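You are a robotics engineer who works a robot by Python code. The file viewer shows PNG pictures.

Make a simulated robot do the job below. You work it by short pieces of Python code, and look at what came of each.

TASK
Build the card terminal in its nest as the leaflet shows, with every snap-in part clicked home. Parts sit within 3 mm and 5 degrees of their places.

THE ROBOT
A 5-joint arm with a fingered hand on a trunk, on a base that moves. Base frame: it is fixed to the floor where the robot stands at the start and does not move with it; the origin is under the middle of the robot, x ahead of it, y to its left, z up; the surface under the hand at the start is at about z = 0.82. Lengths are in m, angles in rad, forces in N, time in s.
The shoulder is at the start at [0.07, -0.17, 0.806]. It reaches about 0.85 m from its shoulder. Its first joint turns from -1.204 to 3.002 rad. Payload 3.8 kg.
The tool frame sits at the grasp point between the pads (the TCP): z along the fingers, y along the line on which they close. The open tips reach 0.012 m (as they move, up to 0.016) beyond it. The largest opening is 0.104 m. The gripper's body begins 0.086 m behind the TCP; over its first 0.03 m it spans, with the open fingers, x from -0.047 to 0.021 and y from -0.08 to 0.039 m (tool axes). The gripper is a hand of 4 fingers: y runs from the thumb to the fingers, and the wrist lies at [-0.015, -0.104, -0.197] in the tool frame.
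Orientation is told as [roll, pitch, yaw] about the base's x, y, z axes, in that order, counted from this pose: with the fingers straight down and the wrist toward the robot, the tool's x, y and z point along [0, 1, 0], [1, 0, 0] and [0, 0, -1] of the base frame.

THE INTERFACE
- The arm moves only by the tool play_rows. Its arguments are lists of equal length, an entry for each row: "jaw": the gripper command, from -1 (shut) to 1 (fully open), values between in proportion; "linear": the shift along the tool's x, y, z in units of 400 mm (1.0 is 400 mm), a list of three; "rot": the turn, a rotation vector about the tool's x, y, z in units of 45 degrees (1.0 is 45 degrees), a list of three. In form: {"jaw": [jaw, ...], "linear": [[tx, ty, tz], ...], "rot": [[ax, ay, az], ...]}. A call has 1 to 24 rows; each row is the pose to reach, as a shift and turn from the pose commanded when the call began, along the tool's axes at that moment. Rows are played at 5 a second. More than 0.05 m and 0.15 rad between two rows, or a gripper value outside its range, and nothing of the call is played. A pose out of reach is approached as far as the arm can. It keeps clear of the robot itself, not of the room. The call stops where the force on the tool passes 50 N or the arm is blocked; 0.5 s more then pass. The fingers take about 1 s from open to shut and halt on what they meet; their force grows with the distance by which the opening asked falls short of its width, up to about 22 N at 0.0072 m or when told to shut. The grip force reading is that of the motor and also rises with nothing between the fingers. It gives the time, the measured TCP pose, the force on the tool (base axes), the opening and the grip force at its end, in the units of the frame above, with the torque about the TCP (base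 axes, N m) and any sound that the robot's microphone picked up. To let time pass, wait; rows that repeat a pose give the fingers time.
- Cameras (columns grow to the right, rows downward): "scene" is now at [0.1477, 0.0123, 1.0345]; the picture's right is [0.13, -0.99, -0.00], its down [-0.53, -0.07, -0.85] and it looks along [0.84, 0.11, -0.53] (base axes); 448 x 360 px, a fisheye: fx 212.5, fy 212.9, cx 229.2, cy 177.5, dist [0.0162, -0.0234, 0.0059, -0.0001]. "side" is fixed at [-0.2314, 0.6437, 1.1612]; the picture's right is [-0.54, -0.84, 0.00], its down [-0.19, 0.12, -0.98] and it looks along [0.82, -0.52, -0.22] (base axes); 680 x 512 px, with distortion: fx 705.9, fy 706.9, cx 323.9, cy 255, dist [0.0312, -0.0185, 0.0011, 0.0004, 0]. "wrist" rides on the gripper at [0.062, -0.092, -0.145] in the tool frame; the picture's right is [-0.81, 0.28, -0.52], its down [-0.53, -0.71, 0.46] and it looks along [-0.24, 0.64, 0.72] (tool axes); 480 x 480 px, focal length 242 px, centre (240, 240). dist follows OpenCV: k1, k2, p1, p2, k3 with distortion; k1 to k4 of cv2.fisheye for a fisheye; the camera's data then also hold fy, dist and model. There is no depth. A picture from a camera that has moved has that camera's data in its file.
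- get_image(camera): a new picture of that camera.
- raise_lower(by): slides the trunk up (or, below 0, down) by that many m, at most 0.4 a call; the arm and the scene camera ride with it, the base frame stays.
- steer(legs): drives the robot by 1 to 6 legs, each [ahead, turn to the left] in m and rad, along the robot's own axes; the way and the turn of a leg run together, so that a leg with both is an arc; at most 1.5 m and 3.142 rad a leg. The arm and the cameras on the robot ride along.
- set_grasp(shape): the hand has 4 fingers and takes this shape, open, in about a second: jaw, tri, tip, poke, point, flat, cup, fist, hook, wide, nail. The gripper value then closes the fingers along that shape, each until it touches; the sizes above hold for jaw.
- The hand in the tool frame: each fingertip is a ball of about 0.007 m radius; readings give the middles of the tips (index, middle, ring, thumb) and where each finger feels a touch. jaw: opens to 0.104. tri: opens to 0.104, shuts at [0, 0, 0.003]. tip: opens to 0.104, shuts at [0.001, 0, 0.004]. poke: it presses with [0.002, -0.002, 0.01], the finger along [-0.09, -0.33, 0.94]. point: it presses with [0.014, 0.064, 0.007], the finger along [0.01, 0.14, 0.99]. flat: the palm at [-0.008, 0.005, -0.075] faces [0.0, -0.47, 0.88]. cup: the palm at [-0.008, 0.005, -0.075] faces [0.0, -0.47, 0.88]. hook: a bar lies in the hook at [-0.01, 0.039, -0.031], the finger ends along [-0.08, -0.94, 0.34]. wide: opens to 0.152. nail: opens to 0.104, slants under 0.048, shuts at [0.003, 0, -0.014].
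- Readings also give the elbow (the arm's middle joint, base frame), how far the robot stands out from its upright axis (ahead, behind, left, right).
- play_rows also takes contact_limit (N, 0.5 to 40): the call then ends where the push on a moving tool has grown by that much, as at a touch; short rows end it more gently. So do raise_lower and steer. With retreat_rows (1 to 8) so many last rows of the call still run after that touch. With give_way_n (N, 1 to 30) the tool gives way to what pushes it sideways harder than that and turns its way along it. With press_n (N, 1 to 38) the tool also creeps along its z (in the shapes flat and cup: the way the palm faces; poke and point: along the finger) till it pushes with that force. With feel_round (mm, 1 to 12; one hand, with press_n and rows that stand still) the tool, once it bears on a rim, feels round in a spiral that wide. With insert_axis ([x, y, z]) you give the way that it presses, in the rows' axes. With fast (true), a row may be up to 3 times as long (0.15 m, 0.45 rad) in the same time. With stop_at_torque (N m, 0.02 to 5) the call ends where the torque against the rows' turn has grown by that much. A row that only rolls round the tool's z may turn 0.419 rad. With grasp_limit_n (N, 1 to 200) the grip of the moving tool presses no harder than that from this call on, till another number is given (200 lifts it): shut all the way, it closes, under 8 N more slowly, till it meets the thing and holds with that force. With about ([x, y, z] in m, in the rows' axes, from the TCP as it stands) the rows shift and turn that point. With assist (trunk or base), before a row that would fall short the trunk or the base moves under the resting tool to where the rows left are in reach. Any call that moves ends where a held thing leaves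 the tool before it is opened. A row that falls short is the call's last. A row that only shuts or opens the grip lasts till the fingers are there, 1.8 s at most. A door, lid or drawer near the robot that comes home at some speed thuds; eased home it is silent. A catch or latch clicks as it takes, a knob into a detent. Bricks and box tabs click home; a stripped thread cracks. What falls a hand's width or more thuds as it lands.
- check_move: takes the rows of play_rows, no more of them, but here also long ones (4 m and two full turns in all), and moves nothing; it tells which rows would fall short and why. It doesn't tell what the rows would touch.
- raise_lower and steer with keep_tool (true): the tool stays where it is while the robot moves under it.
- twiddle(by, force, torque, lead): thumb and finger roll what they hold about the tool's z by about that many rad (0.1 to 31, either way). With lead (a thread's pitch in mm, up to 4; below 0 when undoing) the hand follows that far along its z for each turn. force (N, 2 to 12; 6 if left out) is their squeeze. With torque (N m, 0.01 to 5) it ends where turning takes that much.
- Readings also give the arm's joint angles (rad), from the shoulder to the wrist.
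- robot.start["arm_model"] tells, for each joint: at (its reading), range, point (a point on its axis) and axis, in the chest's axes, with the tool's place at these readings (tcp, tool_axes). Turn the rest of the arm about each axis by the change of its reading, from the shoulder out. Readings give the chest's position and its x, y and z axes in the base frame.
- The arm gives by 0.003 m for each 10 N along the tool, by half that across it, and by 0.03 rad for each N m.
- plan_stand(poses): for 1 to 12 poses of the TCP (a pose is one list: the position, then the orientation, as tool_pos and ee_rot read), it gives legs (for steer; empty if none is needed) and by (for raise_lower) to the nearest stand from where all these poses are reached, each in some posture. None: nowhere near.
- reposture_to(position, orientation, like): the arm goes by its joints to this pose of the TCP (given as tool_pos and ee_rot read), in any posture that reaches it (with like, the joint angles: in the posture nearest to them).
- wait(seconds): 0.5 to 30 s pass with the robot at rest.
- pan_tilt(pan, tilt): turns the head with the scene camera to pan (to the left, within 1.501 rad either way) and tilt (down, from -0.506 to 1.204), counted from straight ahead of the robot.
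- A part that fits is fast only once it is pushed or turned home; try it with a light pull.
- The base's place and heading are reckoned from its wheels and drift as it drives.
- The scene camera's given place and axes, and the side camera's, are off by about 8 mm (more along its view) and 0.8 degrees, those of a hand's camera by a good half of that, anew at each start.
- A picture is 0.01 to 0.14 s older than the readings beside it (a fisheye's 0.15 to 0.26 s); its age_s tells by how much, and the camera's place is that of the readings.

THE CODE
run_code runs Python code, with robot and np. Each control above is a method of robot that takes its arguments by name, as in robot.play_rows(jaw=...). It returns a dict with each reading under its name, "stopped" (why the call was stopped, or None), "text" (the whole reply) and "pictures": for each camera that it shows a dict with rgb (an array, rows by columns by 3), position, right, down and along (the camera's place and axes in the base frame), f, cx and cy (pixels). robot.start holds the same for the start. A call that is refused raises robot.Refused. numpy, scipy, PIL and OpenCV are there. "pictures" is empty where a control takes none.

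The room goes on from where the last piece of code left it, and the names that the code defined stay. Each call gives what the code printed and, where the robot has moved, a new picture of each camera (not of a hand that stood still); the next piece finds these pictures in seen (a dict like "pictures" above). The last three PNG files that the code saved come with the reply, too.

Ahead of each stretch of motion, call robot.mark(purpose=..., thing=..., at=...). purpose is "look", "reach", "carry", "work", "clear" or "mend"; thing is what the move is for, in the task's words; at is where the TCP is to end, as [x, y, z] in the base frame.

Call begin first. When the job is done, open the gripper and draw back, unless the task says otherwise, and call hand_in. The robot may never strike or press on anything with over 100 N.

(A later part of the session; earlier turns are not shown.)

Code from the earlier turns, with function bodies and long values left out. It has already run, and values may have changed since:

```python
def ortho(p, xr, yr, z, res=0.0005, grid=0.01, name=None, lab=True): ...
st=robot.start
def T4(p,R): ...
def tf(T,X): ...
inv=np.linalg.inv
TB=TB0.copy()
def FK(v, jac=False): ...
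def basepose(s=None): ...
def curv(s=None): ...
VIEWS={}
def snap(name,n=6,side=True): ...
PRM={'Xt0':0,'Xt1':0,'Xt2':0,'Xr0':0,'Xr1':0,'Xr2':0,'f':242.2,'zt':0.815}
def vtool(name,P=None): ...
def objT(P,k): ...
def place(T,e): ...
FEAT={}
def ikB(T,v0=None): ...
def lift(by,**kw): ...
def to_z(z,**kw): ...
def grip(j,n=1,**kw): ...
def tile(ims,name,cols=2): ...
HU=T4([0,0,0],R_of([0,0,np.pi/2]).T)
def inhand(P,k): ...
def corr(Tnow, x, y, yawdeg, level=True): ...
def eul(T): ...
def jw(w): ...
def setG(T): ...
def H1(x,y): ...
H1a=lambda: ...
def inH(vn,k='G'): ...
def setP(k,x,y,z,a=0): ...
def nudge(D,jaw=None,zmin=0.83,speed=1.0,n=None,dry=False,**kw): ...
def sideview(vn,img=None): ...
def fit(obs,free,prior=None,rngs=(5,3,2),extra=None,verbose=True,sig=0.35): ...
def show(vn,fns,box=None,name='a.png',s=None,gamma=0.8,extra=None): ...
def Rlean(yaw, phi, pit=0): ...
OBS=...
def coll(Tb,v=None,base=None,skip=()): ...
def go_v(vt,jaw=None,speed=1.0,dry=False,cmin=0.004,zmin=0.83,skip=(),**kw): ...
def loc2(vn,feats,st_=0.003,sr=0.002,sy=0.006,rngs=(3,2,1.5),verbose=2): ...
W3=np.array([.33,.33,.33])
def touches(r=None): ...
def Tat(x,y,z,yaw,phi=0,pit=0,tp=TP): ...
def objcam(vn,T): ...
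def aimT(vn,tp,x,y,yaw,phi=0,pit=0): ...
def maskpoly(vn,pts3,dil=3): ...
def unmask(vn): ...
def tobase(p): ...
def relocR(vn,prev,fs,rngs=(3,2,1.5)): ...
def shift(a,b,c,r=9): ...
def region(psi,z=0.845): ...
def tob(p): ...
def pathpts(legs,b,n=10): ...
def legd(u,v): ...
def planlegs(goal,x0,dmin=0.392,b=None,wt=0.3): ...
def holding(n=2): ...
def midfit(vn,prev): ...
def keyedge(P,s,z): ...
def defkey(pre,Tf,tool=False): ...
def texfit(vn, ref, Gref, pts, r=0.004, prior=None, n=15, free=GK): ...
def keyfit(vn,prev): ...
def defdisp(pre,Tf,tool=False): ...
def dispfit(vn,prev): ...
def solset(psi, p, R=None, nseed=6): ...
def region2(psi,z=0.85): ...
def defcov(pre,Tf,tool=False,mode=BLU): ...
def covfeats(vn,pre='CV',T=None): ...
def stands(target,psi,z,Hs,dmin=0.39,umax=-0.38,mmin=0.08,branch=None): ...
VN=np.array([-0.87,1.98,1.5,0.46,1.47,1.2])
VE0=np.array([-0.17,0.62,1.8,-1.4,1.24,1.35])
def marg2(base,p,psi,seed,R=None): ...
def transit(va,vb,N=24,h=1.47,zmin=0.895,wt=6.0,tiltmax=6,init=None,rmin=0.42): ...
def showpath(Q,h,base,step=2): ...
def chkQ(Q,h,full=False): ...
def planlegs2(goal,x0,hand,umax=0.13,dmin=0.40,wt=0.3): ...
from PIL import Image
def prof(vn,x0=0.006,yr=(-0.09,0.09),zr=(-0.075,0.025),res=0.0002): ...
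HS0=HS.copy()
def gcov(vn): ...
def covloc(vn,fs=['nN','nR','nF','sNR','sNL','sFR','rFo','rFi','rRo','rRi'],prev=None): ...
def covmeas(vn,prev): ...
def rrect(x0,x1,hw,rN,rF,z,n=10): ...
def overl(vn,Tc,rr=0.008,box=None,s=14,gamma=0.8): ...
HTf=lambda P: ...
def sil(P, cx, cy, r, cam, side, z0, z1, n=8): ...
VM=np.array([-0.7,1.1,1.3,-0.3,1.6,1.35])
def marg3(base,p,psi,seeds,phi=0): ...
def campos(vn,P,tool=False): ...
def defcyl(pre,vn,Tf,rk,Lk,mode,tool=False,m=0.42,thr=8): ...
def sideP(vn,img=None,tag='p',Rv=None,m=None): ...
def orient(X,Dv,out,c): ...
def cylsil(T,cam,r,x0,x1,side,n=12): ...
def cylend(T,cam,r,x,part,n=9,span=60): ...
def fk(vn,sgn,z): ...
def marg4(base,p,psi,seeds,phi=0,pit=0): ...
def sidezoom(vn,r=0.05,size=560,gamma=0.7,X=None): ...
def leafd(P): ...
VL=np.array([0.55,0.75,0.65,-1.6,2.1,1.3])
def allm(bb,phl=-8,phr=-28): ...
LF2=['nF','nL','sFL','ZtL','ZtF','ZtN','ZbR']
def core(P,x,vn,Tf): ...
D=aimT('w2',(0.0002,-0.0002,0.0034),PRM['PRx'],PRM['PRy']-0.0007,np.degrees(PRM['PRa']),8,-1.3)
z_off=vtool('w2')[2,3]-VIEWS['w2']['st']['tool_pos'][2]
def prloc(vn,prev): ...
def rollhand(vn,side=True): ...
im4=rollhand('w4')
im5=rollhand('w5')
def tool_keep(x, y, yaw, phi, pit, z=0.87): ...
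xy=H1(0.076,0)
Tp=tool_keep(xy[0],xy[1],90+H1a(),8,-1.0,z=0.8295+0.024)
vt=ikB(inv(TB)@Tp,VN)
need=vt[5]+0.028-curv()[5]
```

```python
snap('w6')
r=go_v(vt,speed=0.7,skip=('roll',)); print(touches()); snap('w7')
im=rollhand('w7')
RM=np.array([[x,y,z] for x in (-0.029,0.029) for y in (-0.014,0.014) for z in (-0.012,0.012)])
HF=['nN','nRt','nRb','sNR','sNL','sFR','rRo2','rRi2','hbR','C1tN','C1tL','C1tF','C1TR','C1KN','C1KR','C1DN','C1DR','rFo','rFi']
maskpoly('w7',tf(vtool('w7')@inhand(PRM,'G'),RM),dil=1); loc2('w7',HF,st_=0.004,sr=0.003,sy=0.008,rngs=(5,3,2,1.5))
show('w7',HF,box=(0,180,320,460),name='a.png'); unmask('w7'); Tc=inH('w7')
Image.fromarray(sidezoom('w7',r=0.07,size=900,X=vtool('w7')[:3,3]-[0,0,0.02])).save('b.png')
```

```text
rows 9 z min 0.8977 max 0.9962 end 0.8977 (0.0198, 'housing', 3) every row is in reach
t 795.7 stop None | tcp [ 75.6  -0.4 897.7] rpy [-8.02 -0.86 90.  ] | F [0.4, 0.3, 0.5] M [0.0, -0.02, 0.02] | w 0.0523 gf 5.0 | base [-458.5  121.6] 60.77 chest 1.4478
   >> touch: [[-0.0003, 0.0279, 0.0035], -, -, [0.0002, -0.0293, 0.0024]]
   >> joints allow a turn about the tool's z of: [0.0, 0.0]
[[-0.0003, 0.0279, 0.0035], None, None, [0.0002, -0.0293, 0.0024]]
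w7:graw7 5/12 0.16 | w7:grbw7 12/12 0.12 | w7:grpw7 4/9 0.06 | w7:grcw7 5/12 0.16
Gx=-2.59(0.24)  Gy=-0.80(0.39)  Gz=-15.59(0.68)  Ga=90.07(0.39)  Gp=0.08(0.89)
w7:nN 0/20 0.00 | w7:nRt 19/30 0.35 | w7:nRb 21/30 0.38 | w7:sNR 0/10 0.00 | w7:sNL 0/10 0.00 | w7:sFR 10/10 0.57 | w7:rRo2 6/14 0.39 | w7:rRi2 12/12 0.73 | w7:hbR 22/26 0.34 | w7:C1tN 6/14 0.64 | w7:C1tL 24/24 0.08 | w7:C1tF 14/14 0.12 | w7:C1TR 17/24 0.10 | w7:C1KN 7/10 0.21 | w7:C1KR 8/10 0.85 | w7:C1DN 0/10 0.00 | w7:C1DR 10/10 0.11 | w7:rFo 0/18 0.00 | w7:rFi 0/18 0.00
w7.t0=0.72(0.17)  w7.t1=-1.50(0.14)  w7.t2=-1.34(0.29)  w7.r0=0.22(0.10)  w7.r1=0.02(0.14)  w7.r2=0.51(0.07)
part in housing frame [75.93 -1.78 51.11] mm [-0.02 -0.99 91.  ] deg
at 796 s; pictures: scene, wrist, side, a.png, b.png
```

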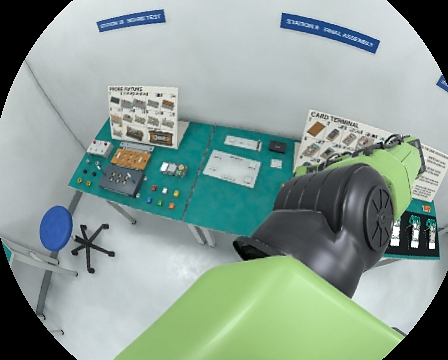

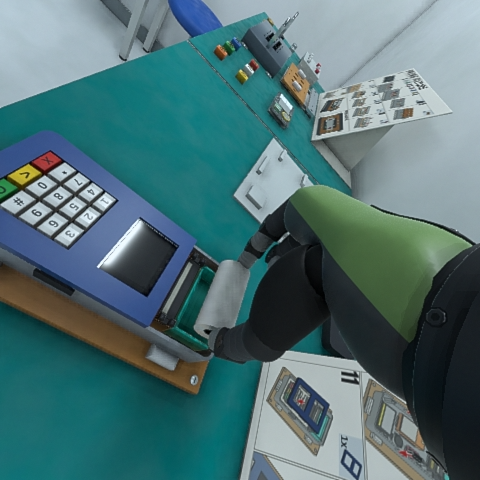

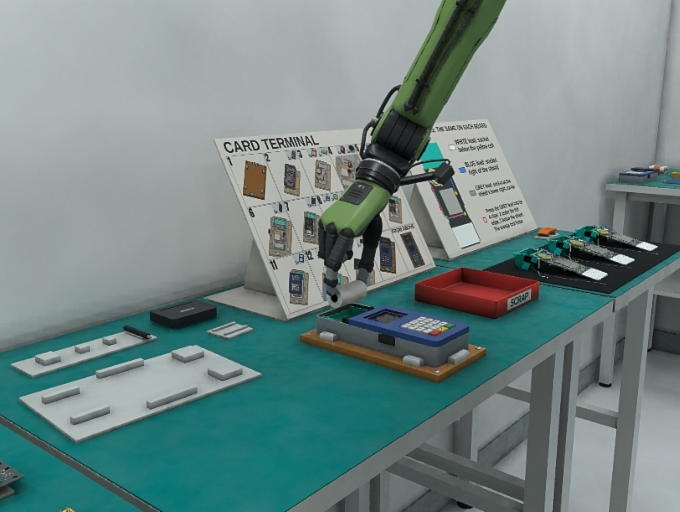

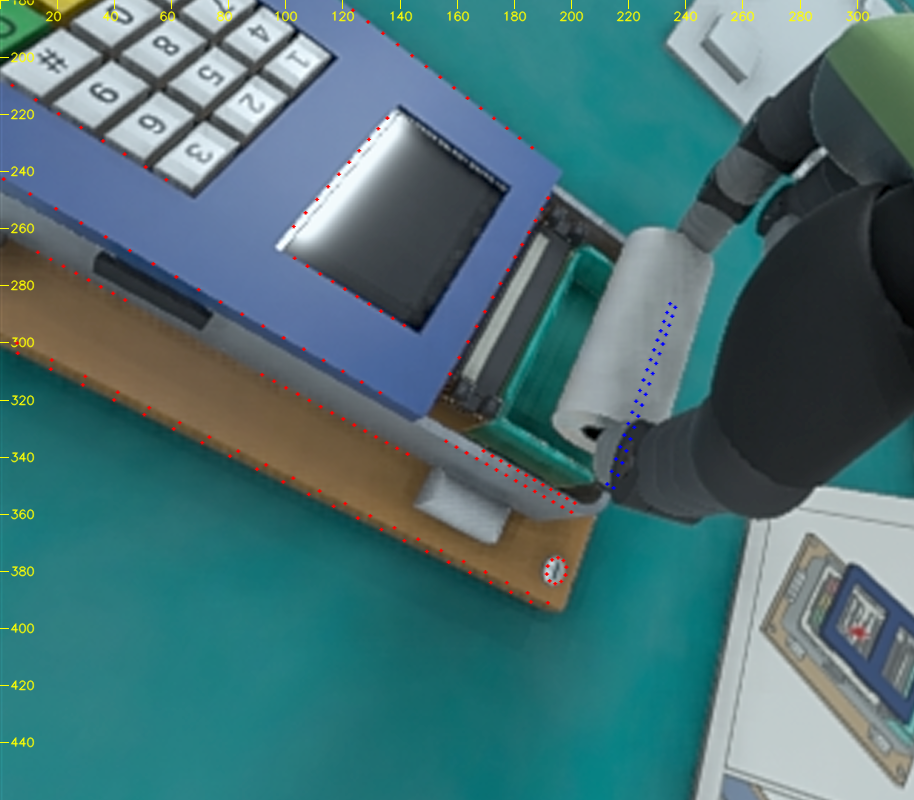

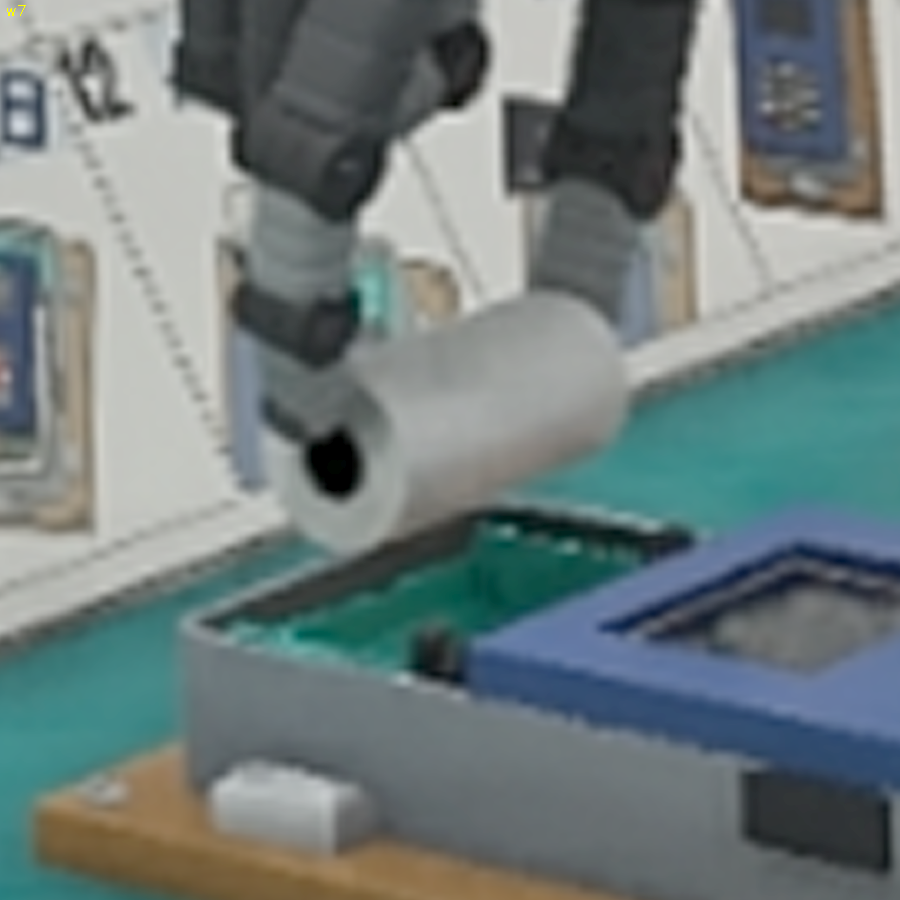

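```python
HT=HTf(PRM)
tile([ortho(objcam(vn,HT),(0.035,0.105),(-0.046,0.046),0.0248,res=0.00012,grid=0.005) for vn in ['w0','v13','u9','w7']],'a.png')
```

```text
at 796 s; pictures: a.png
```

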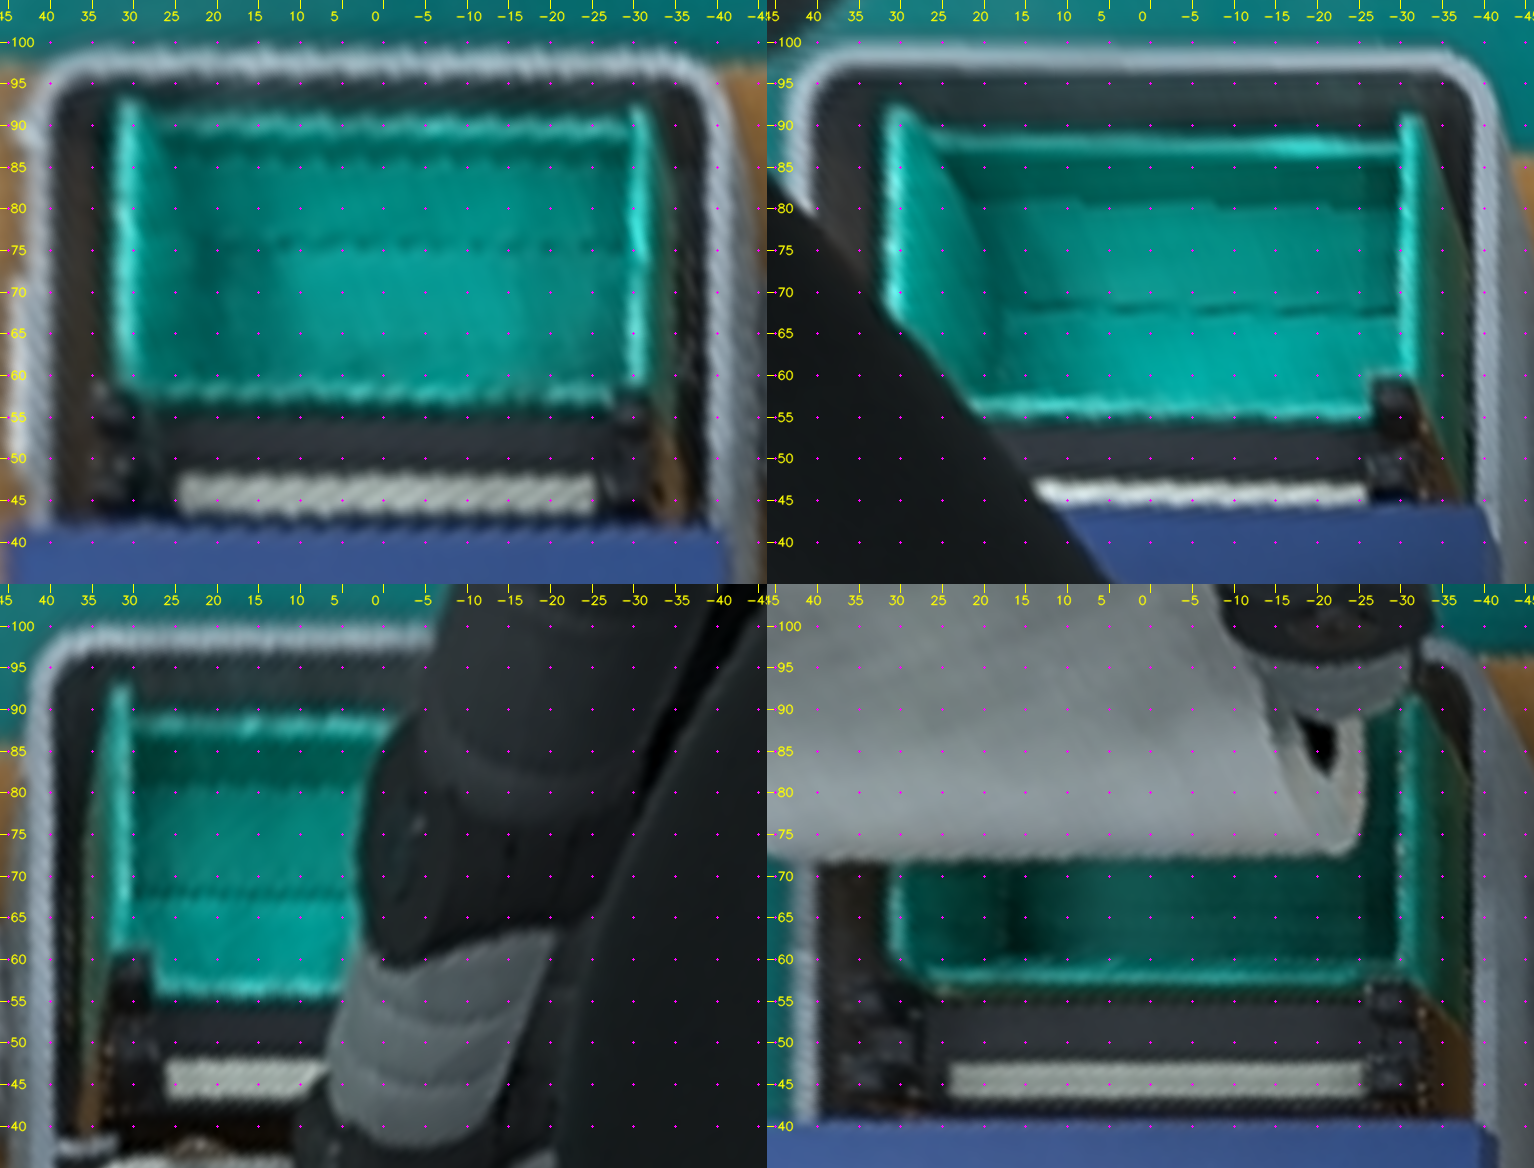

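```python
xy=H1(0.0756,0.0); D=corr(Tc,xy[0],xy[1],90+H1a(),level=False); dz=nudge(D,dry=True)
r=nudge(D); z_off=vtool('w7')[2,3]-VIEWS['w7']['st']['tool_pos'][2]
r=to_z(0.8295+0.041+0.0156-z_off,contact_limit=2)
HF=['nRt','nRb','sFR','rRo2','rRi2','hbR','C1tL','C1tF','C1TR','C1KN','C1DR']
def rollmeas(vn,prev):
    snap(vn); im=rollhand(vn); maskpoly(vn,tf(vtool(vn)@inhand(PRM,'G'),RM),dil=1); relocR(vn,prev,HF); show(vn,HF,box=(100,220,280,420),name='a.png'); unmask(vn); Tc=inH(vn)
    Image.fromarray(sidezoom(vn,r=0.06,size=900,X=vtool(vn)[:3,3]-[0,0,0.01])).save('b.png'); return Tc
Tc=rollmeas('w8','w7')
```

```text
nudge mm [-0.29  1.78 -1.8 ] chest off 0.2
nudge mm [-0.29  1.78 -1.8 ] chest off 0.2
t 796.4 stop None | tcp [ 75.5   2.7 895.3] rpy [-7.79 -0.92 88.79] | F [0.6, -0.2, -0.7] M [-0.03, 0.01, 0.01] | w 0.0523 gf 4.3 | base [-458.6  121.6] 60.77 chest 1.4478
   >> touch: [[0.0003, 0.0279, 0.0041], -, -, [-0.0005, -0.029, 0.0032]]
   >> joints allow a turn about the tool's z of: [0.0, 0.0]
t 797.4 stop None | tcp [ 76.2   1.3 889.3] rpy [-8.08 -0.97 88.56] | F [-0.3, 0.2, 0.4] M [0.01, 0.02, 0.02] | w 0.0523 gf 4.9 | base [-458.6  121.7] 60.76 chest 1.4421
   >> touch: [[0.0002, 0.0275, 0.0037], -, -, [0.0002, -0.0293, 0.0026]]
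w8:graw8 5/12 0.12 | w8:grbw8 12/12 0.09 | w8:grpw8 4/9 0.08 | w8:grcw8 5/12 0.17
Gx=-2.61(0.24)  Gy=-0.85(0.39)  Gz=-15.49(0.68)  Ga=90.07(0.39)  Gp=0.03(0.89)
w8:nRt 18/30 0.31 | w8:nRb 20/30 0.33 | w8:sFR 10/10 0.52 | w8:rRo2 4/14 0.38 | w8:rRi2 12/12 0.81 | w8:hbR 22/26 0.44 | w8:C1tL 24/24 0.03 | w8:C1tF 14/14 0.11 | w8:C1TR 17/24 0.12 | w8:C1KN 6/10 0.17 | w8:C1DR 10/10 0.11
w8.t0=0.09(0.13)  w8.t1=-1.82(0.11)  w8.t2=-1.68(0.23)  w8.r0=0.24(0.08)  w8.r1=0.01(0.10)  w8.r2=0.69(0.06)
part in housing frame [75.95 -0.44 42.46] mm [-0.08 -1.18 89.75] deg
at 797 s; pictures: scene, wrist, side, a.png, b.png
```

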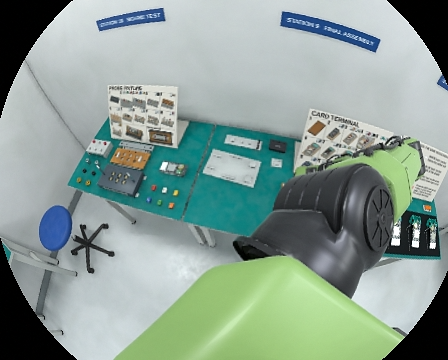

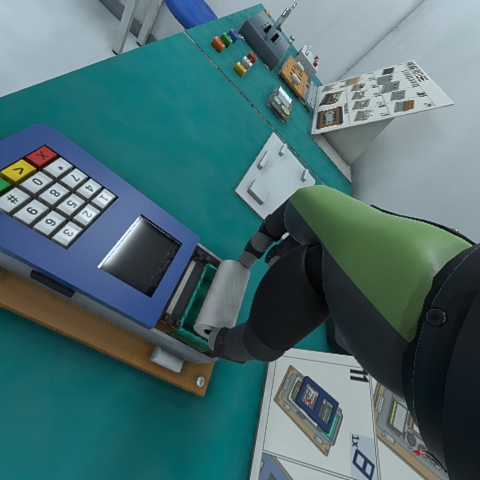

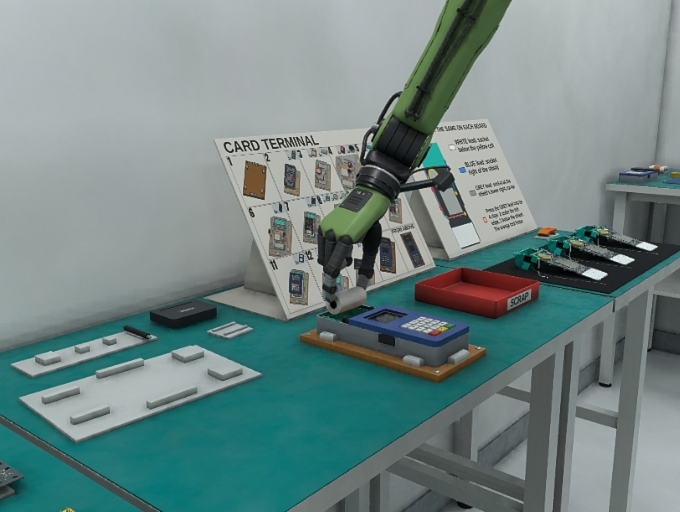

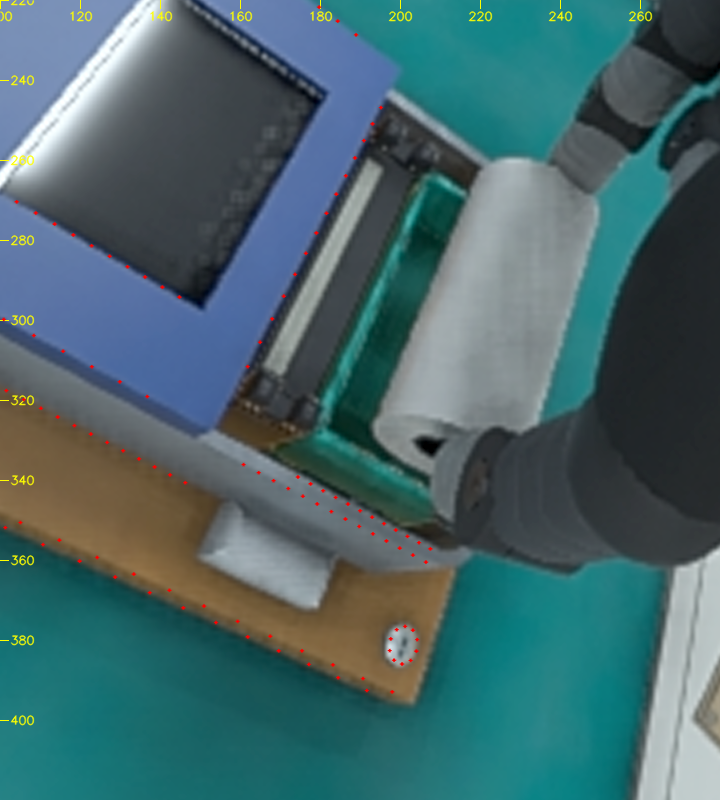

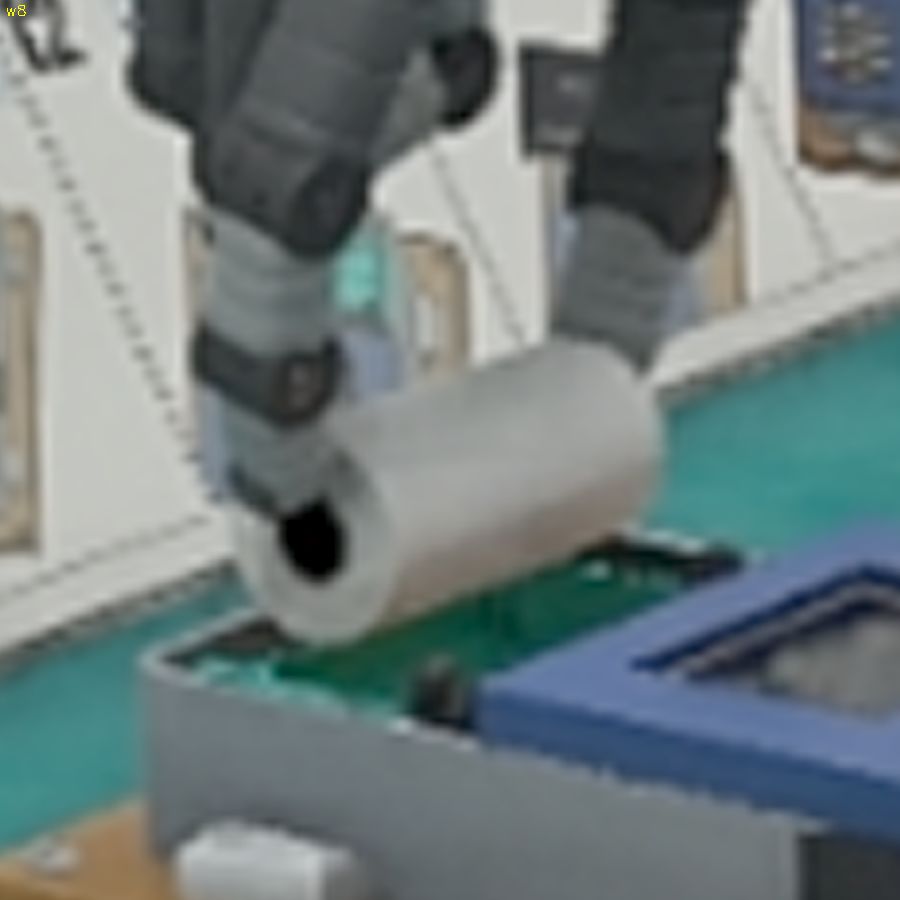

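```python
r=lift(-0.018,contact_limit=1.5); print(touches()); Tc=rollmeas('w9','w8')
```

```text
t 798.9 stop None | tcp [ 76.4   3.  869.7] rpy [-8.02 -0.97 88.62] | F [0.0, -0.8, -1.0] M [0.0, -0.01, -0.01] | w 0.0523 gf 5.4 | base [-458.5  121.9] 60.77 chest 1.4219
   >> touch: [[0.0001, 0.0274, 0.0033], -, -, [-0.0001, -0.0294, 0.0032]]
[[0.0001, 0.0274, 0.0033], None, None, [-0.0001, -0.0294, 0.0032]]
w9:graw9 5/12 0.07 | w9:grbw9 12/12 0.12 | w9:grpw9 4/9 0.15 | w9:grcw9 5/12 0.80
Gx=-2.41(0.25)  Gy=-0.60(0.45)  Gz=-15.63(0.70)  Ga=90.19(0.41)  Gp=0.35(0.92)
w9:nRt 20/30 0.25 | w9:nRb 20/30 0.30 | w9:sFR 10/10 0.46 | w9:rRo2 3/14 0.40 | w9:rRi2 9/12 0.75 | w9:hbR 22/26 0.50 | w9:C1tL 24/24 0.07 | w9:C1tF 14/14 0.16 | w9:C1TR 16/24 0.14 | w9:C1KN 6/10 0.25 | w9:C1DR 9/10 0.08
w9.t0=0.07(0.11)  w9.t1=-2.65(0.09)  w9.t2=-0.19(0.21)  w9.r0=0.23(0.08)  w9.r1=0.04(0.09)  w9.r2=0.75(0.06)
part in housing frame [76.27  0.72 24.24] mm [ 0.01 -0.84 89.94] deg
at 799 s; pictures: scene, wrist, side, a.png, b.png
```

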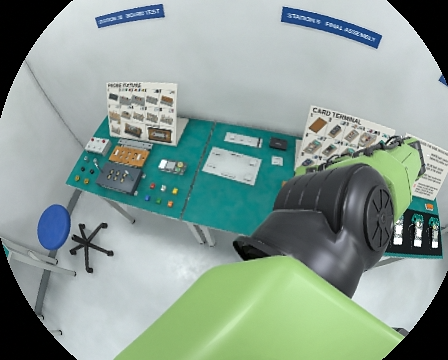

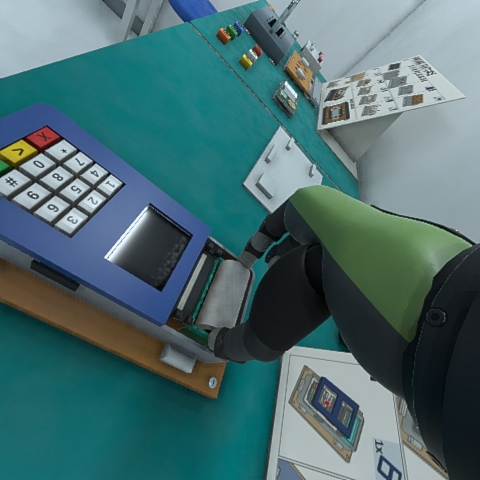

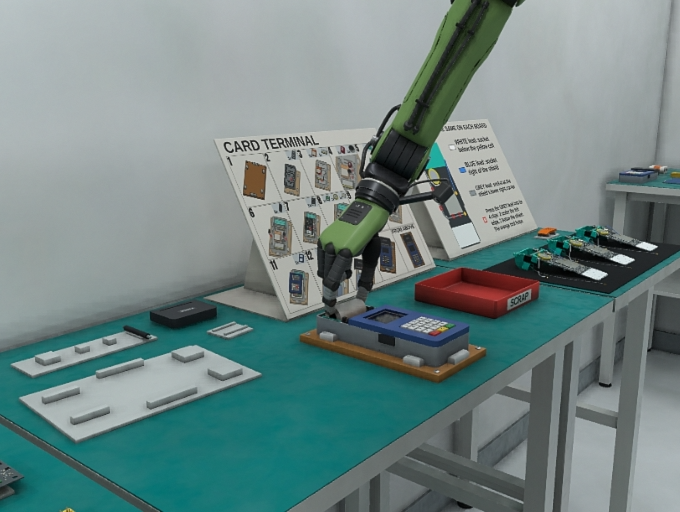

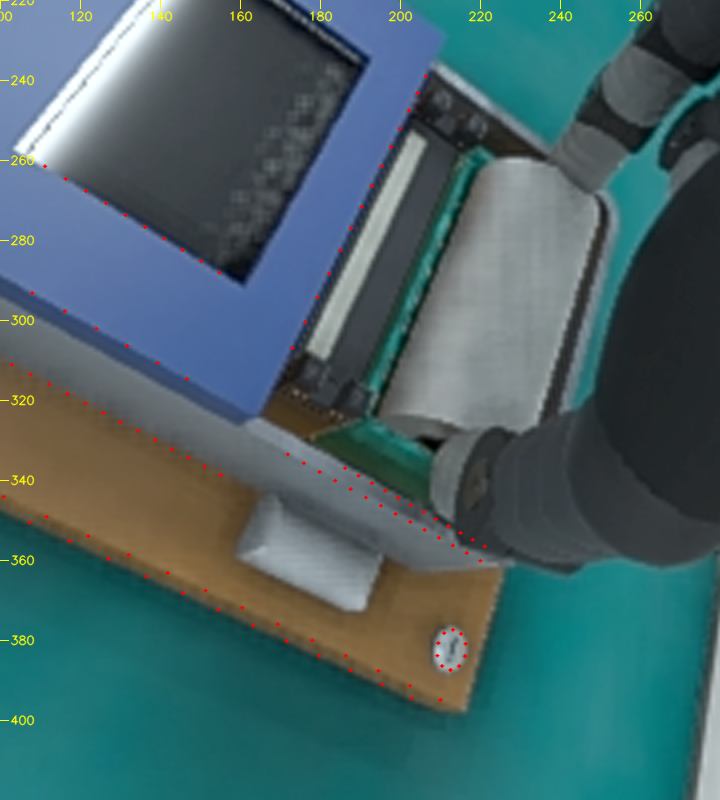

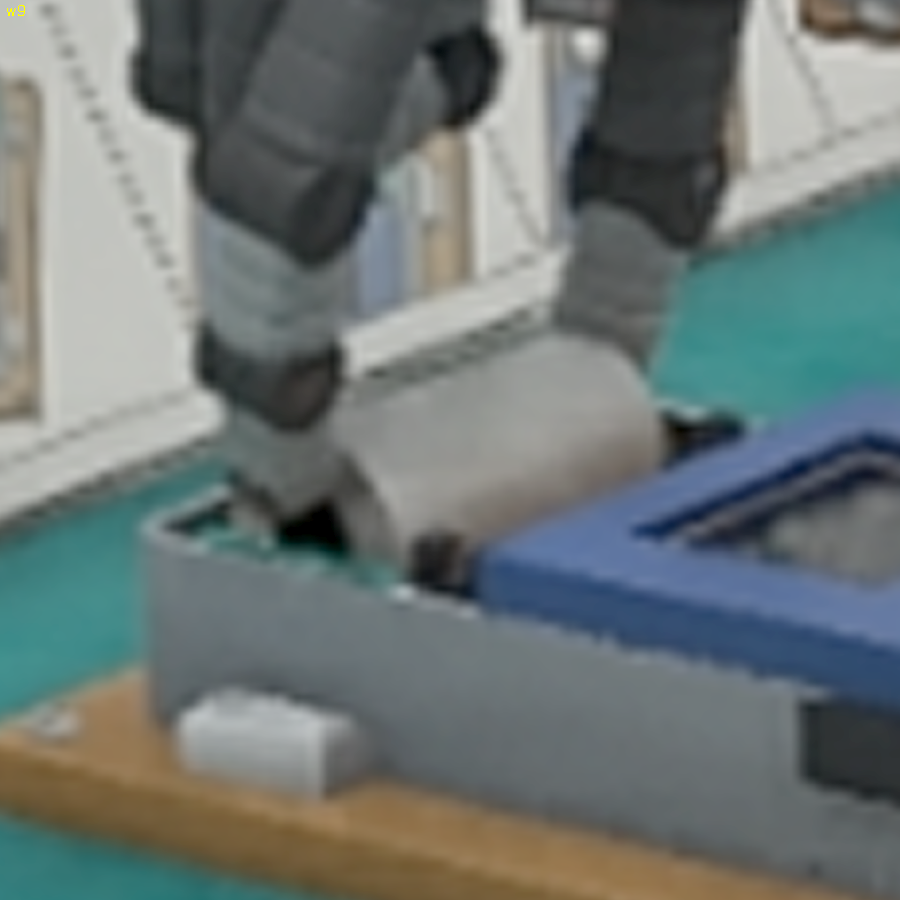

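```python
r=grip(jw(0.063),1); snap('w10'); im=sidezoom('w10',r=0.05,size=700,X=vtool('w9')[:3,3]-[0,0,0.01])
robot.mark(purpose='work',thing='paper roll',at=tobase((0.0755,0.0,0.873)))
r=lift(0.014); snap('w11'); relocR('w11','w9',HF)
setP('R1',*H1(0.0755,0),0.8295+0.0185,90+H1a())
fs=defcyl('r1','w11',lambda P: objT(P,'R1'),'PRr_','PRL',np.array([1.0,0,0])); sv=sideview('w11'); fs2=defcyl('r1',sv,lambda P: objT(P,'R1'),'PRr_','PRL',np.array([1.0,0,0]))
tile([show('w11',fs,name=None,s=6,box=(160,240,280,360)),show(sv,fs2,name=None,s=7,box=(130,190,230,270)),im],'a.png')
```

```text
t 800.2 stop None | tcp [ 75.3   1.9 869.8] rpy [-8.02 -0.86 88.62] | F [0.1, 0.2, -0.2] M [-0.01, 0.0, -0.03] | w 0.0637 gf 0.1 | base [-458.6  121.9] 60.77 chest 1.4222
   >> mean force: [-0.13, -0.14, -0.22]
   >> joints allow a turn about the tool's z of: [0.0, 0.0]
   tips [[-0.0005, 0.0382, 0.0041], [-0.0085, -0.0042, -0.0474], [-0.0259, -0.0072, -0.057], [-0.0001, -0.0396, 0.0027]]
t 801.1 stop None | tcp [ 76.6   1.9 884. ] rpy [-8.02 -0.97 88.62] | F [-0.5, 0.3, 0.3] M [0.02, 0.0, -0.01] | w 0.0638 gf 0.1 | base [-458.6  122. ] 60.75 chest 1.4353
w11:nRt 17/30 0.32 | w11:nRb 20/30 0.33 | w11:sFR 10/10 0.47 | w11:rRo2 4/14 0.37 | w11:rRi2 9/12 0.76 | w11:hbR 22/26 0.47 | w11:C1tL 24/24 0.05 | w11:C1tF 14/14 0.11 | w11:C1TR 17/24 0.11 | w11:C1KN 6/10 0.18 | w11:C1DR 10/10 0.19
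w11.t0=-0.24(0.12)  w11.t1=-2.26(0.11)  w11.t2=-1.05(0.22)  w11.r0=0.25(0.08)  w11.r1=0.04(0.10)  w11.r2=0.71(0.06)
at 801 s; pictures: scene, wrist, side, a.png
```

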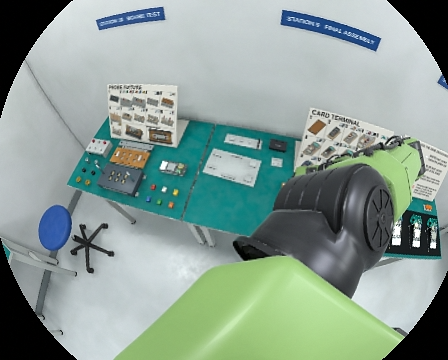

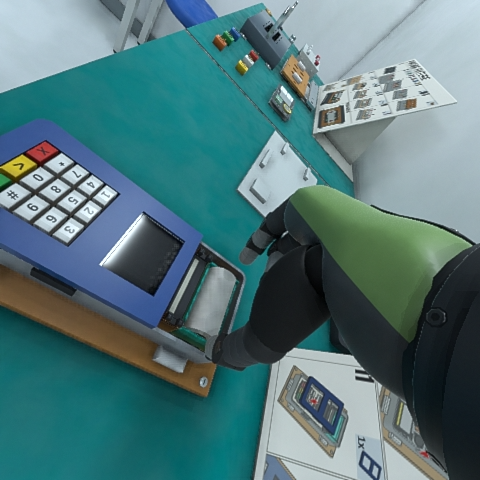

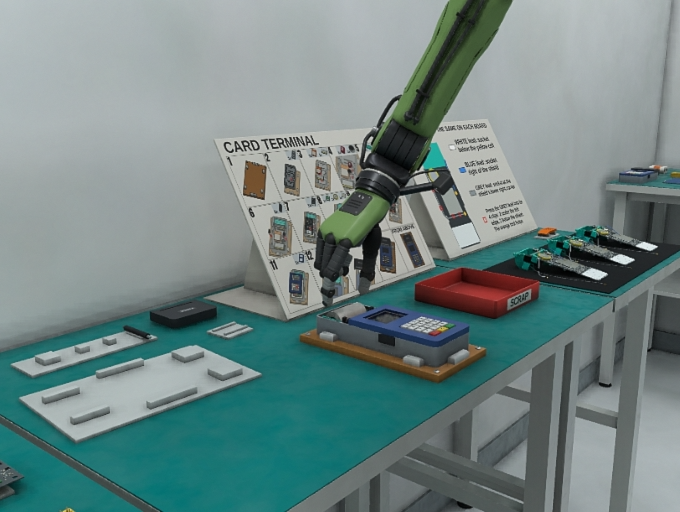

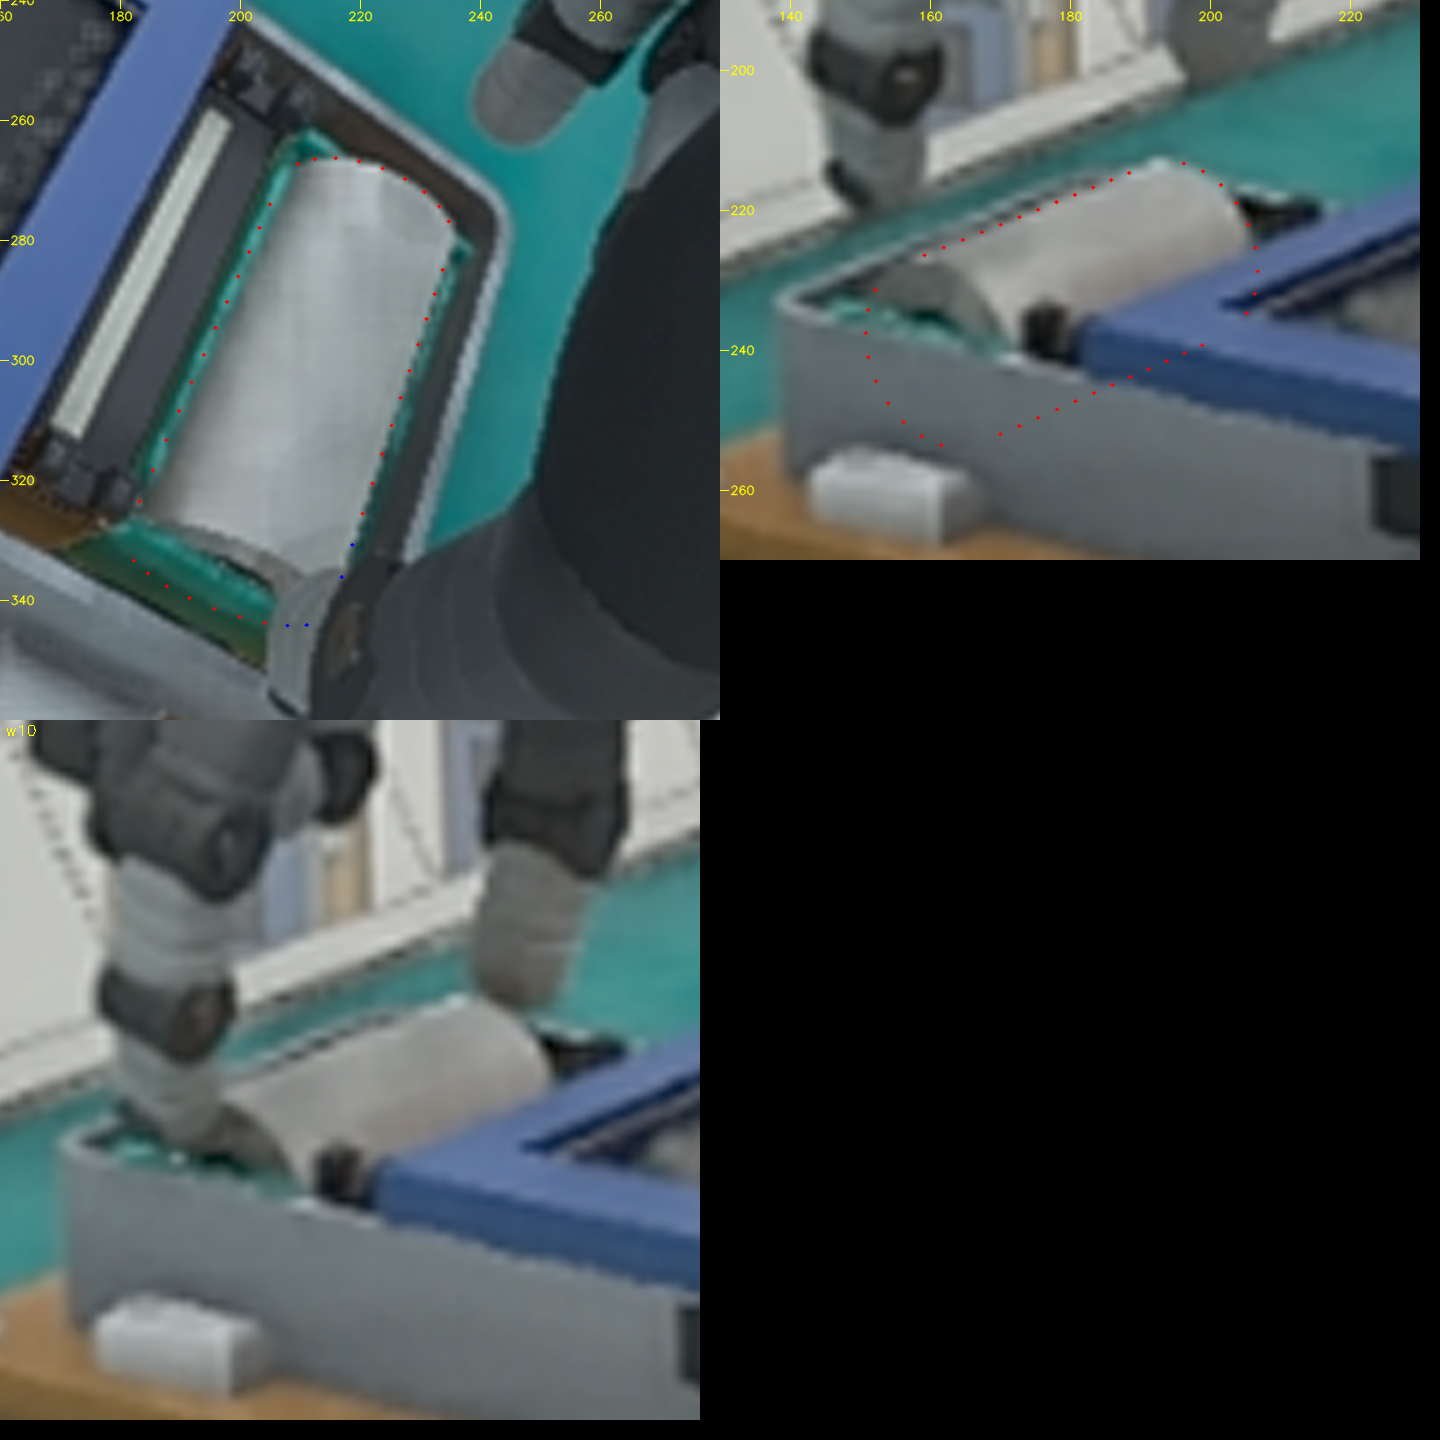

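```python
kk=['R1x','R1y','R1z','R1a']; fit([('w11',f) for f in fs[:3]]+[(sv,fs2[0]),(sv,fs2[3])],kk,{k:(PRM[k],0.002 if k[-1]!='a' else 0.02) for k in kk},rngs=(2,1.5))
print(eul(inv(HTf(PRM))@objT(PRM,'R1')))
r=grip(-1,1,grasp_limit_n=14)
r=lift(-0.014,contact_limit=13); print(touches(),r['fingertips'])
snap('w12'); Image.fromarray(sidezoom('w12',r=0.05,size=700,X=vtool('w9')[:3,3]-[0,0,0.01])).save('a.png')
```

```text
w11:r1aw11 10/12 0.13 | w11:r1bw11 10/12 0.63 | w11:r1pw11 9/9 0.24 | w11s:r1aw11s 12/12 0.34 | w11s:r1mw11s 7/9 0.52
R1x=75.47(0.17)  R1y=-0.47(0.24)  R1z=847.99(0.20)  R1a=89.78(0.52)
[75.48  0.12 18.52] mm [ 0.    0.   90.21] deg
t 803.9 stop None | tcp [ 76.6   2.  884.1] rpy [-8.02 -0.97 88.62] | F [-0.2, -0.8, -0.9] M [0.0, 0.0, -0.02] | w 0.0 gf 13.6 | base [-458.4  122.1] 60.76 chest 1.4353
   >> mean force: [0.09, 0.02, -0.11]
   >> joints allow a turn about the tool's z of: [0.0, 0.0]
   tips [[0.0022, 0.0036, 0.0036], [-0.0092, -0.0029, -0.0471], [-0.0247, -0.0065, -0.0552], [-0.0003, -0.0076, 0.0035]]
t 805.7 stop the force on the tool changed by as much as was asked; the commanded pose is now the measured one | tcp [ 77.5   1.7 874. ] rpy [-7.91 -0.86 88.62] | F [0.3, -1.2, 1.4] M [0.03, 0.0, 0.03] | w 0.0 gf 13.9 | base [-458.4  122.2] 60.74 chest 1.4261
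   >> stopped: the force on the tool changed by as much as was asked; the commanded pose is now the measured one
[None, None, None, None] [[0.0018, 0.0022, 0.0037], [-0.0089, -0.0032, -0.0561], [-0.0255, -0.0062, -0.0631], [-0.0029, -0.0048, 0.0034]]
at 810 s; pictures: scene, wrist, side, a.png
```

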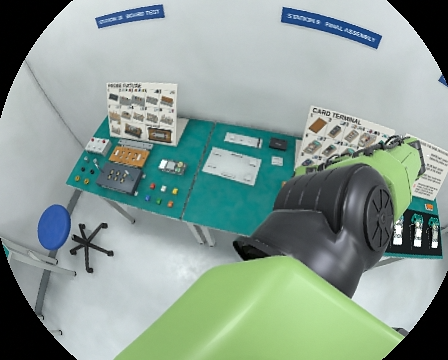

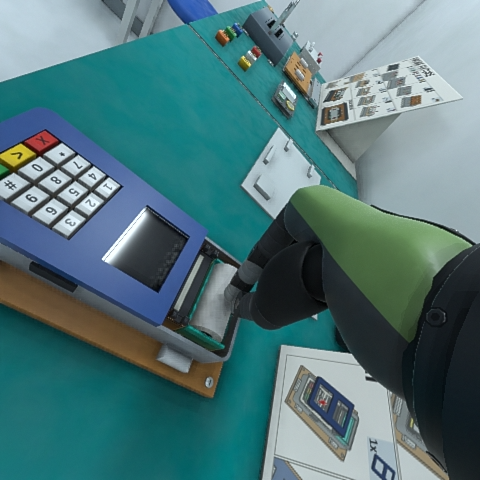

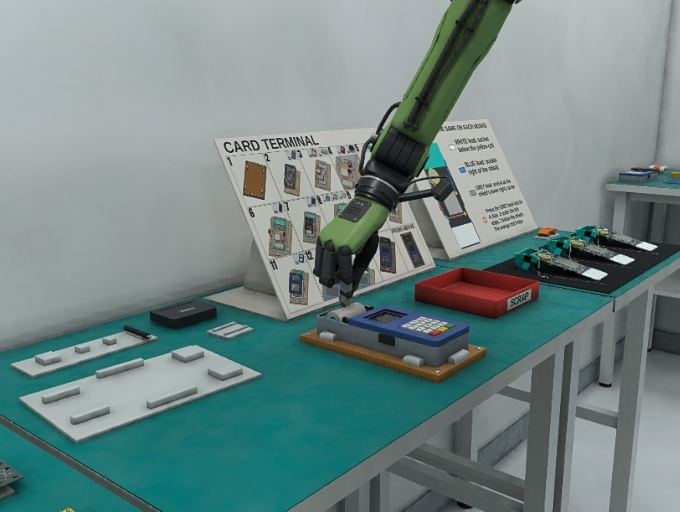

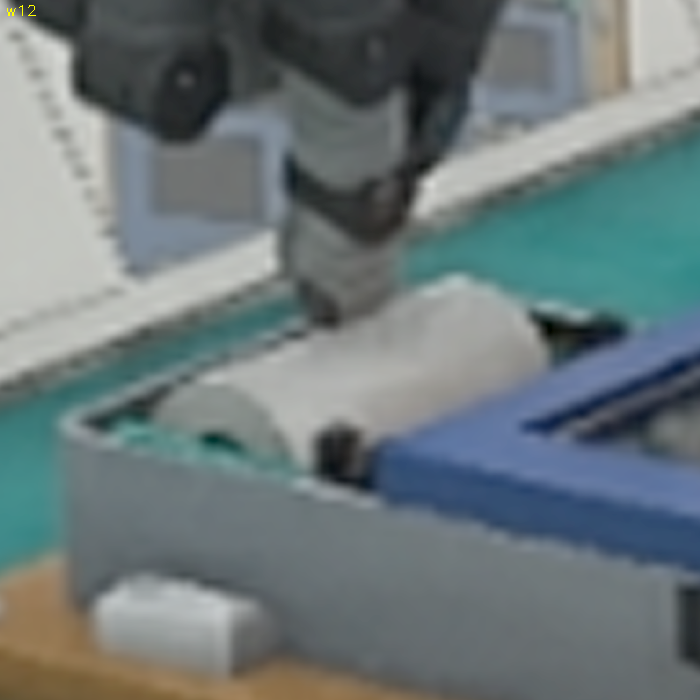

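```python
relocR('w12','w11',HF); T=vtool('w12'); print(eul(inv(HTf(PRM))@T),(tf(inv(HTf(PRM))@T,np.array(st['fingertips'])[[0,3]])*1000).round(1))
b=basepose(); base=(b[0],b[1],np.degrees(b[2])); print(base)
HSN=np.array([[0.0,0.042,0.004,0.007],[0.0,0.045,-0.015,0.009],[0.0,0.048,-0.04,0.01],[0,-0.042,0.003,0.007],[0,-0.044,-0.02,0.011],[0,-0.043,-0.045,0.013]])
HS=np.vstack([HSN,HS0[3:10],HS0[13:]]); OBS['roll']=(0.214,0.093,0.018,0.028,0,0.007); OBS['rack']=(0.1445,0.2976,0.08,0.125,-6,0.014); OBS['rack2']=(0.3036,0.267,0.028,0.091,-2,0.004)
for phi in [-35,-30,-26,-22,-18,5,8,11,14,17,20]:
    m,v=marg4(base,(0.301,0.191,0.831),-2,[VN,VM,VE0,VL],phi)
    print(phi,round(m,2),None if v is None else (v.round(2),inv(FK(v,True)[2])[:5,:2].round(1).ravel(),coll(Tat(0.301,0.191,0.831,-2,phi,0,tp=(0,0,0)),v,base,skip=('rack2',))))
print([ (j['range']) for j in robot.start['arm_model']['joints']] if 'joints' in robot.start['arm_model'] else robot.start['arm_model'])
```

```text
w12:nRt 20/30 0.30 | w12:nRb 20/30 0.36 | w12:sFR 10/10 0.48 | w12:rRo2 5/14 0.41 | w12:rRi2 12/12 0.91 | w12:hbR 22/26 0.48 | w12:C1tL 24/24 0.03 | w12:C1tF 14/14 0.14 | w12:C1TR 16/24 0.07 | w12:C1KN 5/10 0.18 | w12:C1DR 9/10 0.11
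w12.t0=-0.36(0.11)  w12.t1=-1.40(0.10)  w12.t2=-0.73(0.21)  w12.r0=0.30(0.08)  w12.r1=0.04(0.10)  w12.r2=0.76(0.06)
[77.1   0.94 43.82] mm [178.83   7.86 179.66] deg [[75.8  3.2 40. ]
 [80.4 -3.8 40.8]]
(np.float64(-0.45837541055879644), np.float64(0.12215620529929702), np.float64(60.74129001298394))
-35 0.34 (array([-0.74,  1.5 ,  1.37, -0.13,  2.66,  1.21]), array([-1.6,  0.5,  4.6, -1.3,  0.5,  3.5, -0.4, -3.6,  4.9, -1.4]), (-0.0014, 'lid', 9))
-30 0.25 (array([-0.85,  1.61,  1.4 , -0.18,  2.75,  1.21]), array([-1.6,  0.3,  4.4, -0.7, -0.3,  3.7,  0.2, -3.7,  4.7, -0.7]), (0.0, 'mat', 0))
-26 0.17 (array([-0.94,  1.71,  1.4 , -0.22,  2.83,  1.21]), array([-1.7,  0.1,  4.1, -0.2, -0.9,  3.7,  0.6, -3.7,  4.5, -0.3]), (-0.0001, 'mat', 0))
-22 0.09 (array([-1.04,  1.8 ,  1.4 , -0.25,  2.91,  1.22]), array([-1.8, -0.1,  3.9,  0.2, -1.4,  3.7,  1. , -3.7,  4.3,  0.2]), (-0.0002, 'mat', 0))
-18 -0.0 (array([-1.15,  1.9 ,  1.38, -0.27,  3.  ,  1.23]), array([-1.9, -0.3,  3.7,  0.6, -1.9,  3.5,  1.3, -3.6,  4.1,  0.7]), (-0.0003, 'mat', 0))
5 -0.4 (array([ 0.57,  0.63,  0.17, -0.43,  0.8 ,  1.43]), array([  0.5, -10.5,   0.1,  -1.6,   3.5,  16.8,  -3.9,  -8.3,  -0.3,   6.4]), (-0.0005, 'mat', 0))
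8 -0.02 (array([ 0.44,  0.64,  0.46, -0.64,  0.85,  1.41]), array([ 1.8, -6.3,  0.2, -0.7,  1.6, 11.3, -3. , -6.2, -1.1,  3.8]), (-0.0005, 'mat', 0))
11 0.16 (array([ 0.37,  0.66,  0.66, -0.81,  0.85,  1.39]), array([ 2.3, -4.5,  0.2, -0.4,  1.1,  8.7, -2.9, -5.1, -1.4,  2.8]), (-0.0004, 'mat', 0))
14 0.26 (array([ 0.33,  0.68,  0.81, -0.96,  0.84,  1.36]), array([ 2.6, -3.5,  0.3, -0.3,  0.9,  7.3, -3. , -4.6, -1.7,  2.3]), (-0.0004, 'mat', 0))
17 0.32 (array([ 0.31,  0.71,  0.93, -1.1 ,  0.82,  1.33]), array([ 2.9, -2.9,  0.3, -0.3,  1. ,  6.4, -3.2, -4.2, -1.9,  1.9]), (-0.0003, 'mat', 0))
20 0.37 (array([ 0.31,  0.74,  1.04, -1.24,  0.78,  1.3 ]), array([ 3.3, -2.3,  0.4, -0.3,  1.1,  5.7, -3.5, -4. , -2.3,  1.6]), (-0.0003, 'mat', 0))
{'at': [2.21604, -0.16895, 0.0, 0.36792, 0.0, -1.93801, 0.16895], 'range': [[-1.15192, 2.96706], [-0.40143, 2.56563], [0.0, 0.0], [0.03491, 2.51327], [0.0, 0.0], [-2.00713, 2.00713], [-3.00197, 3.00197]], 'point': [[0.07, -0.1004, 0.0001], [0.07, -0.1695, 0.0001], [0.1502, -0.1524, 0.0605], [0.3196, -0.1124, 0.225], [0.3916, -0.0964, 0.2855], [0.4916, -0.0661, 0.4475], [0.5247, -0.0661, 0.4036]], 'axis': [[0.0, -1.0, 0.0001], [0.6014, -0.0001, -0.799], [0.0, 0.0, 0.0], [0.1343, -0.9858, 0.1012], [0.0, 0.0, 0.0], [0.1343, -0.9858, 0.1012], [0.6019, 0.0, -0.7986]], 'slides': [False, False, False, False, False, False, False], 'tcp': [0.5961, -0.0511, 0.2503], 'tool_axes': [[-0.0001, 1.0, 0.0], [1.0, 0.0001, 0.0001], [0.0001, 0.0, -1.0]]}
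at 810 s; pictures: none, as the robot has not moved
```

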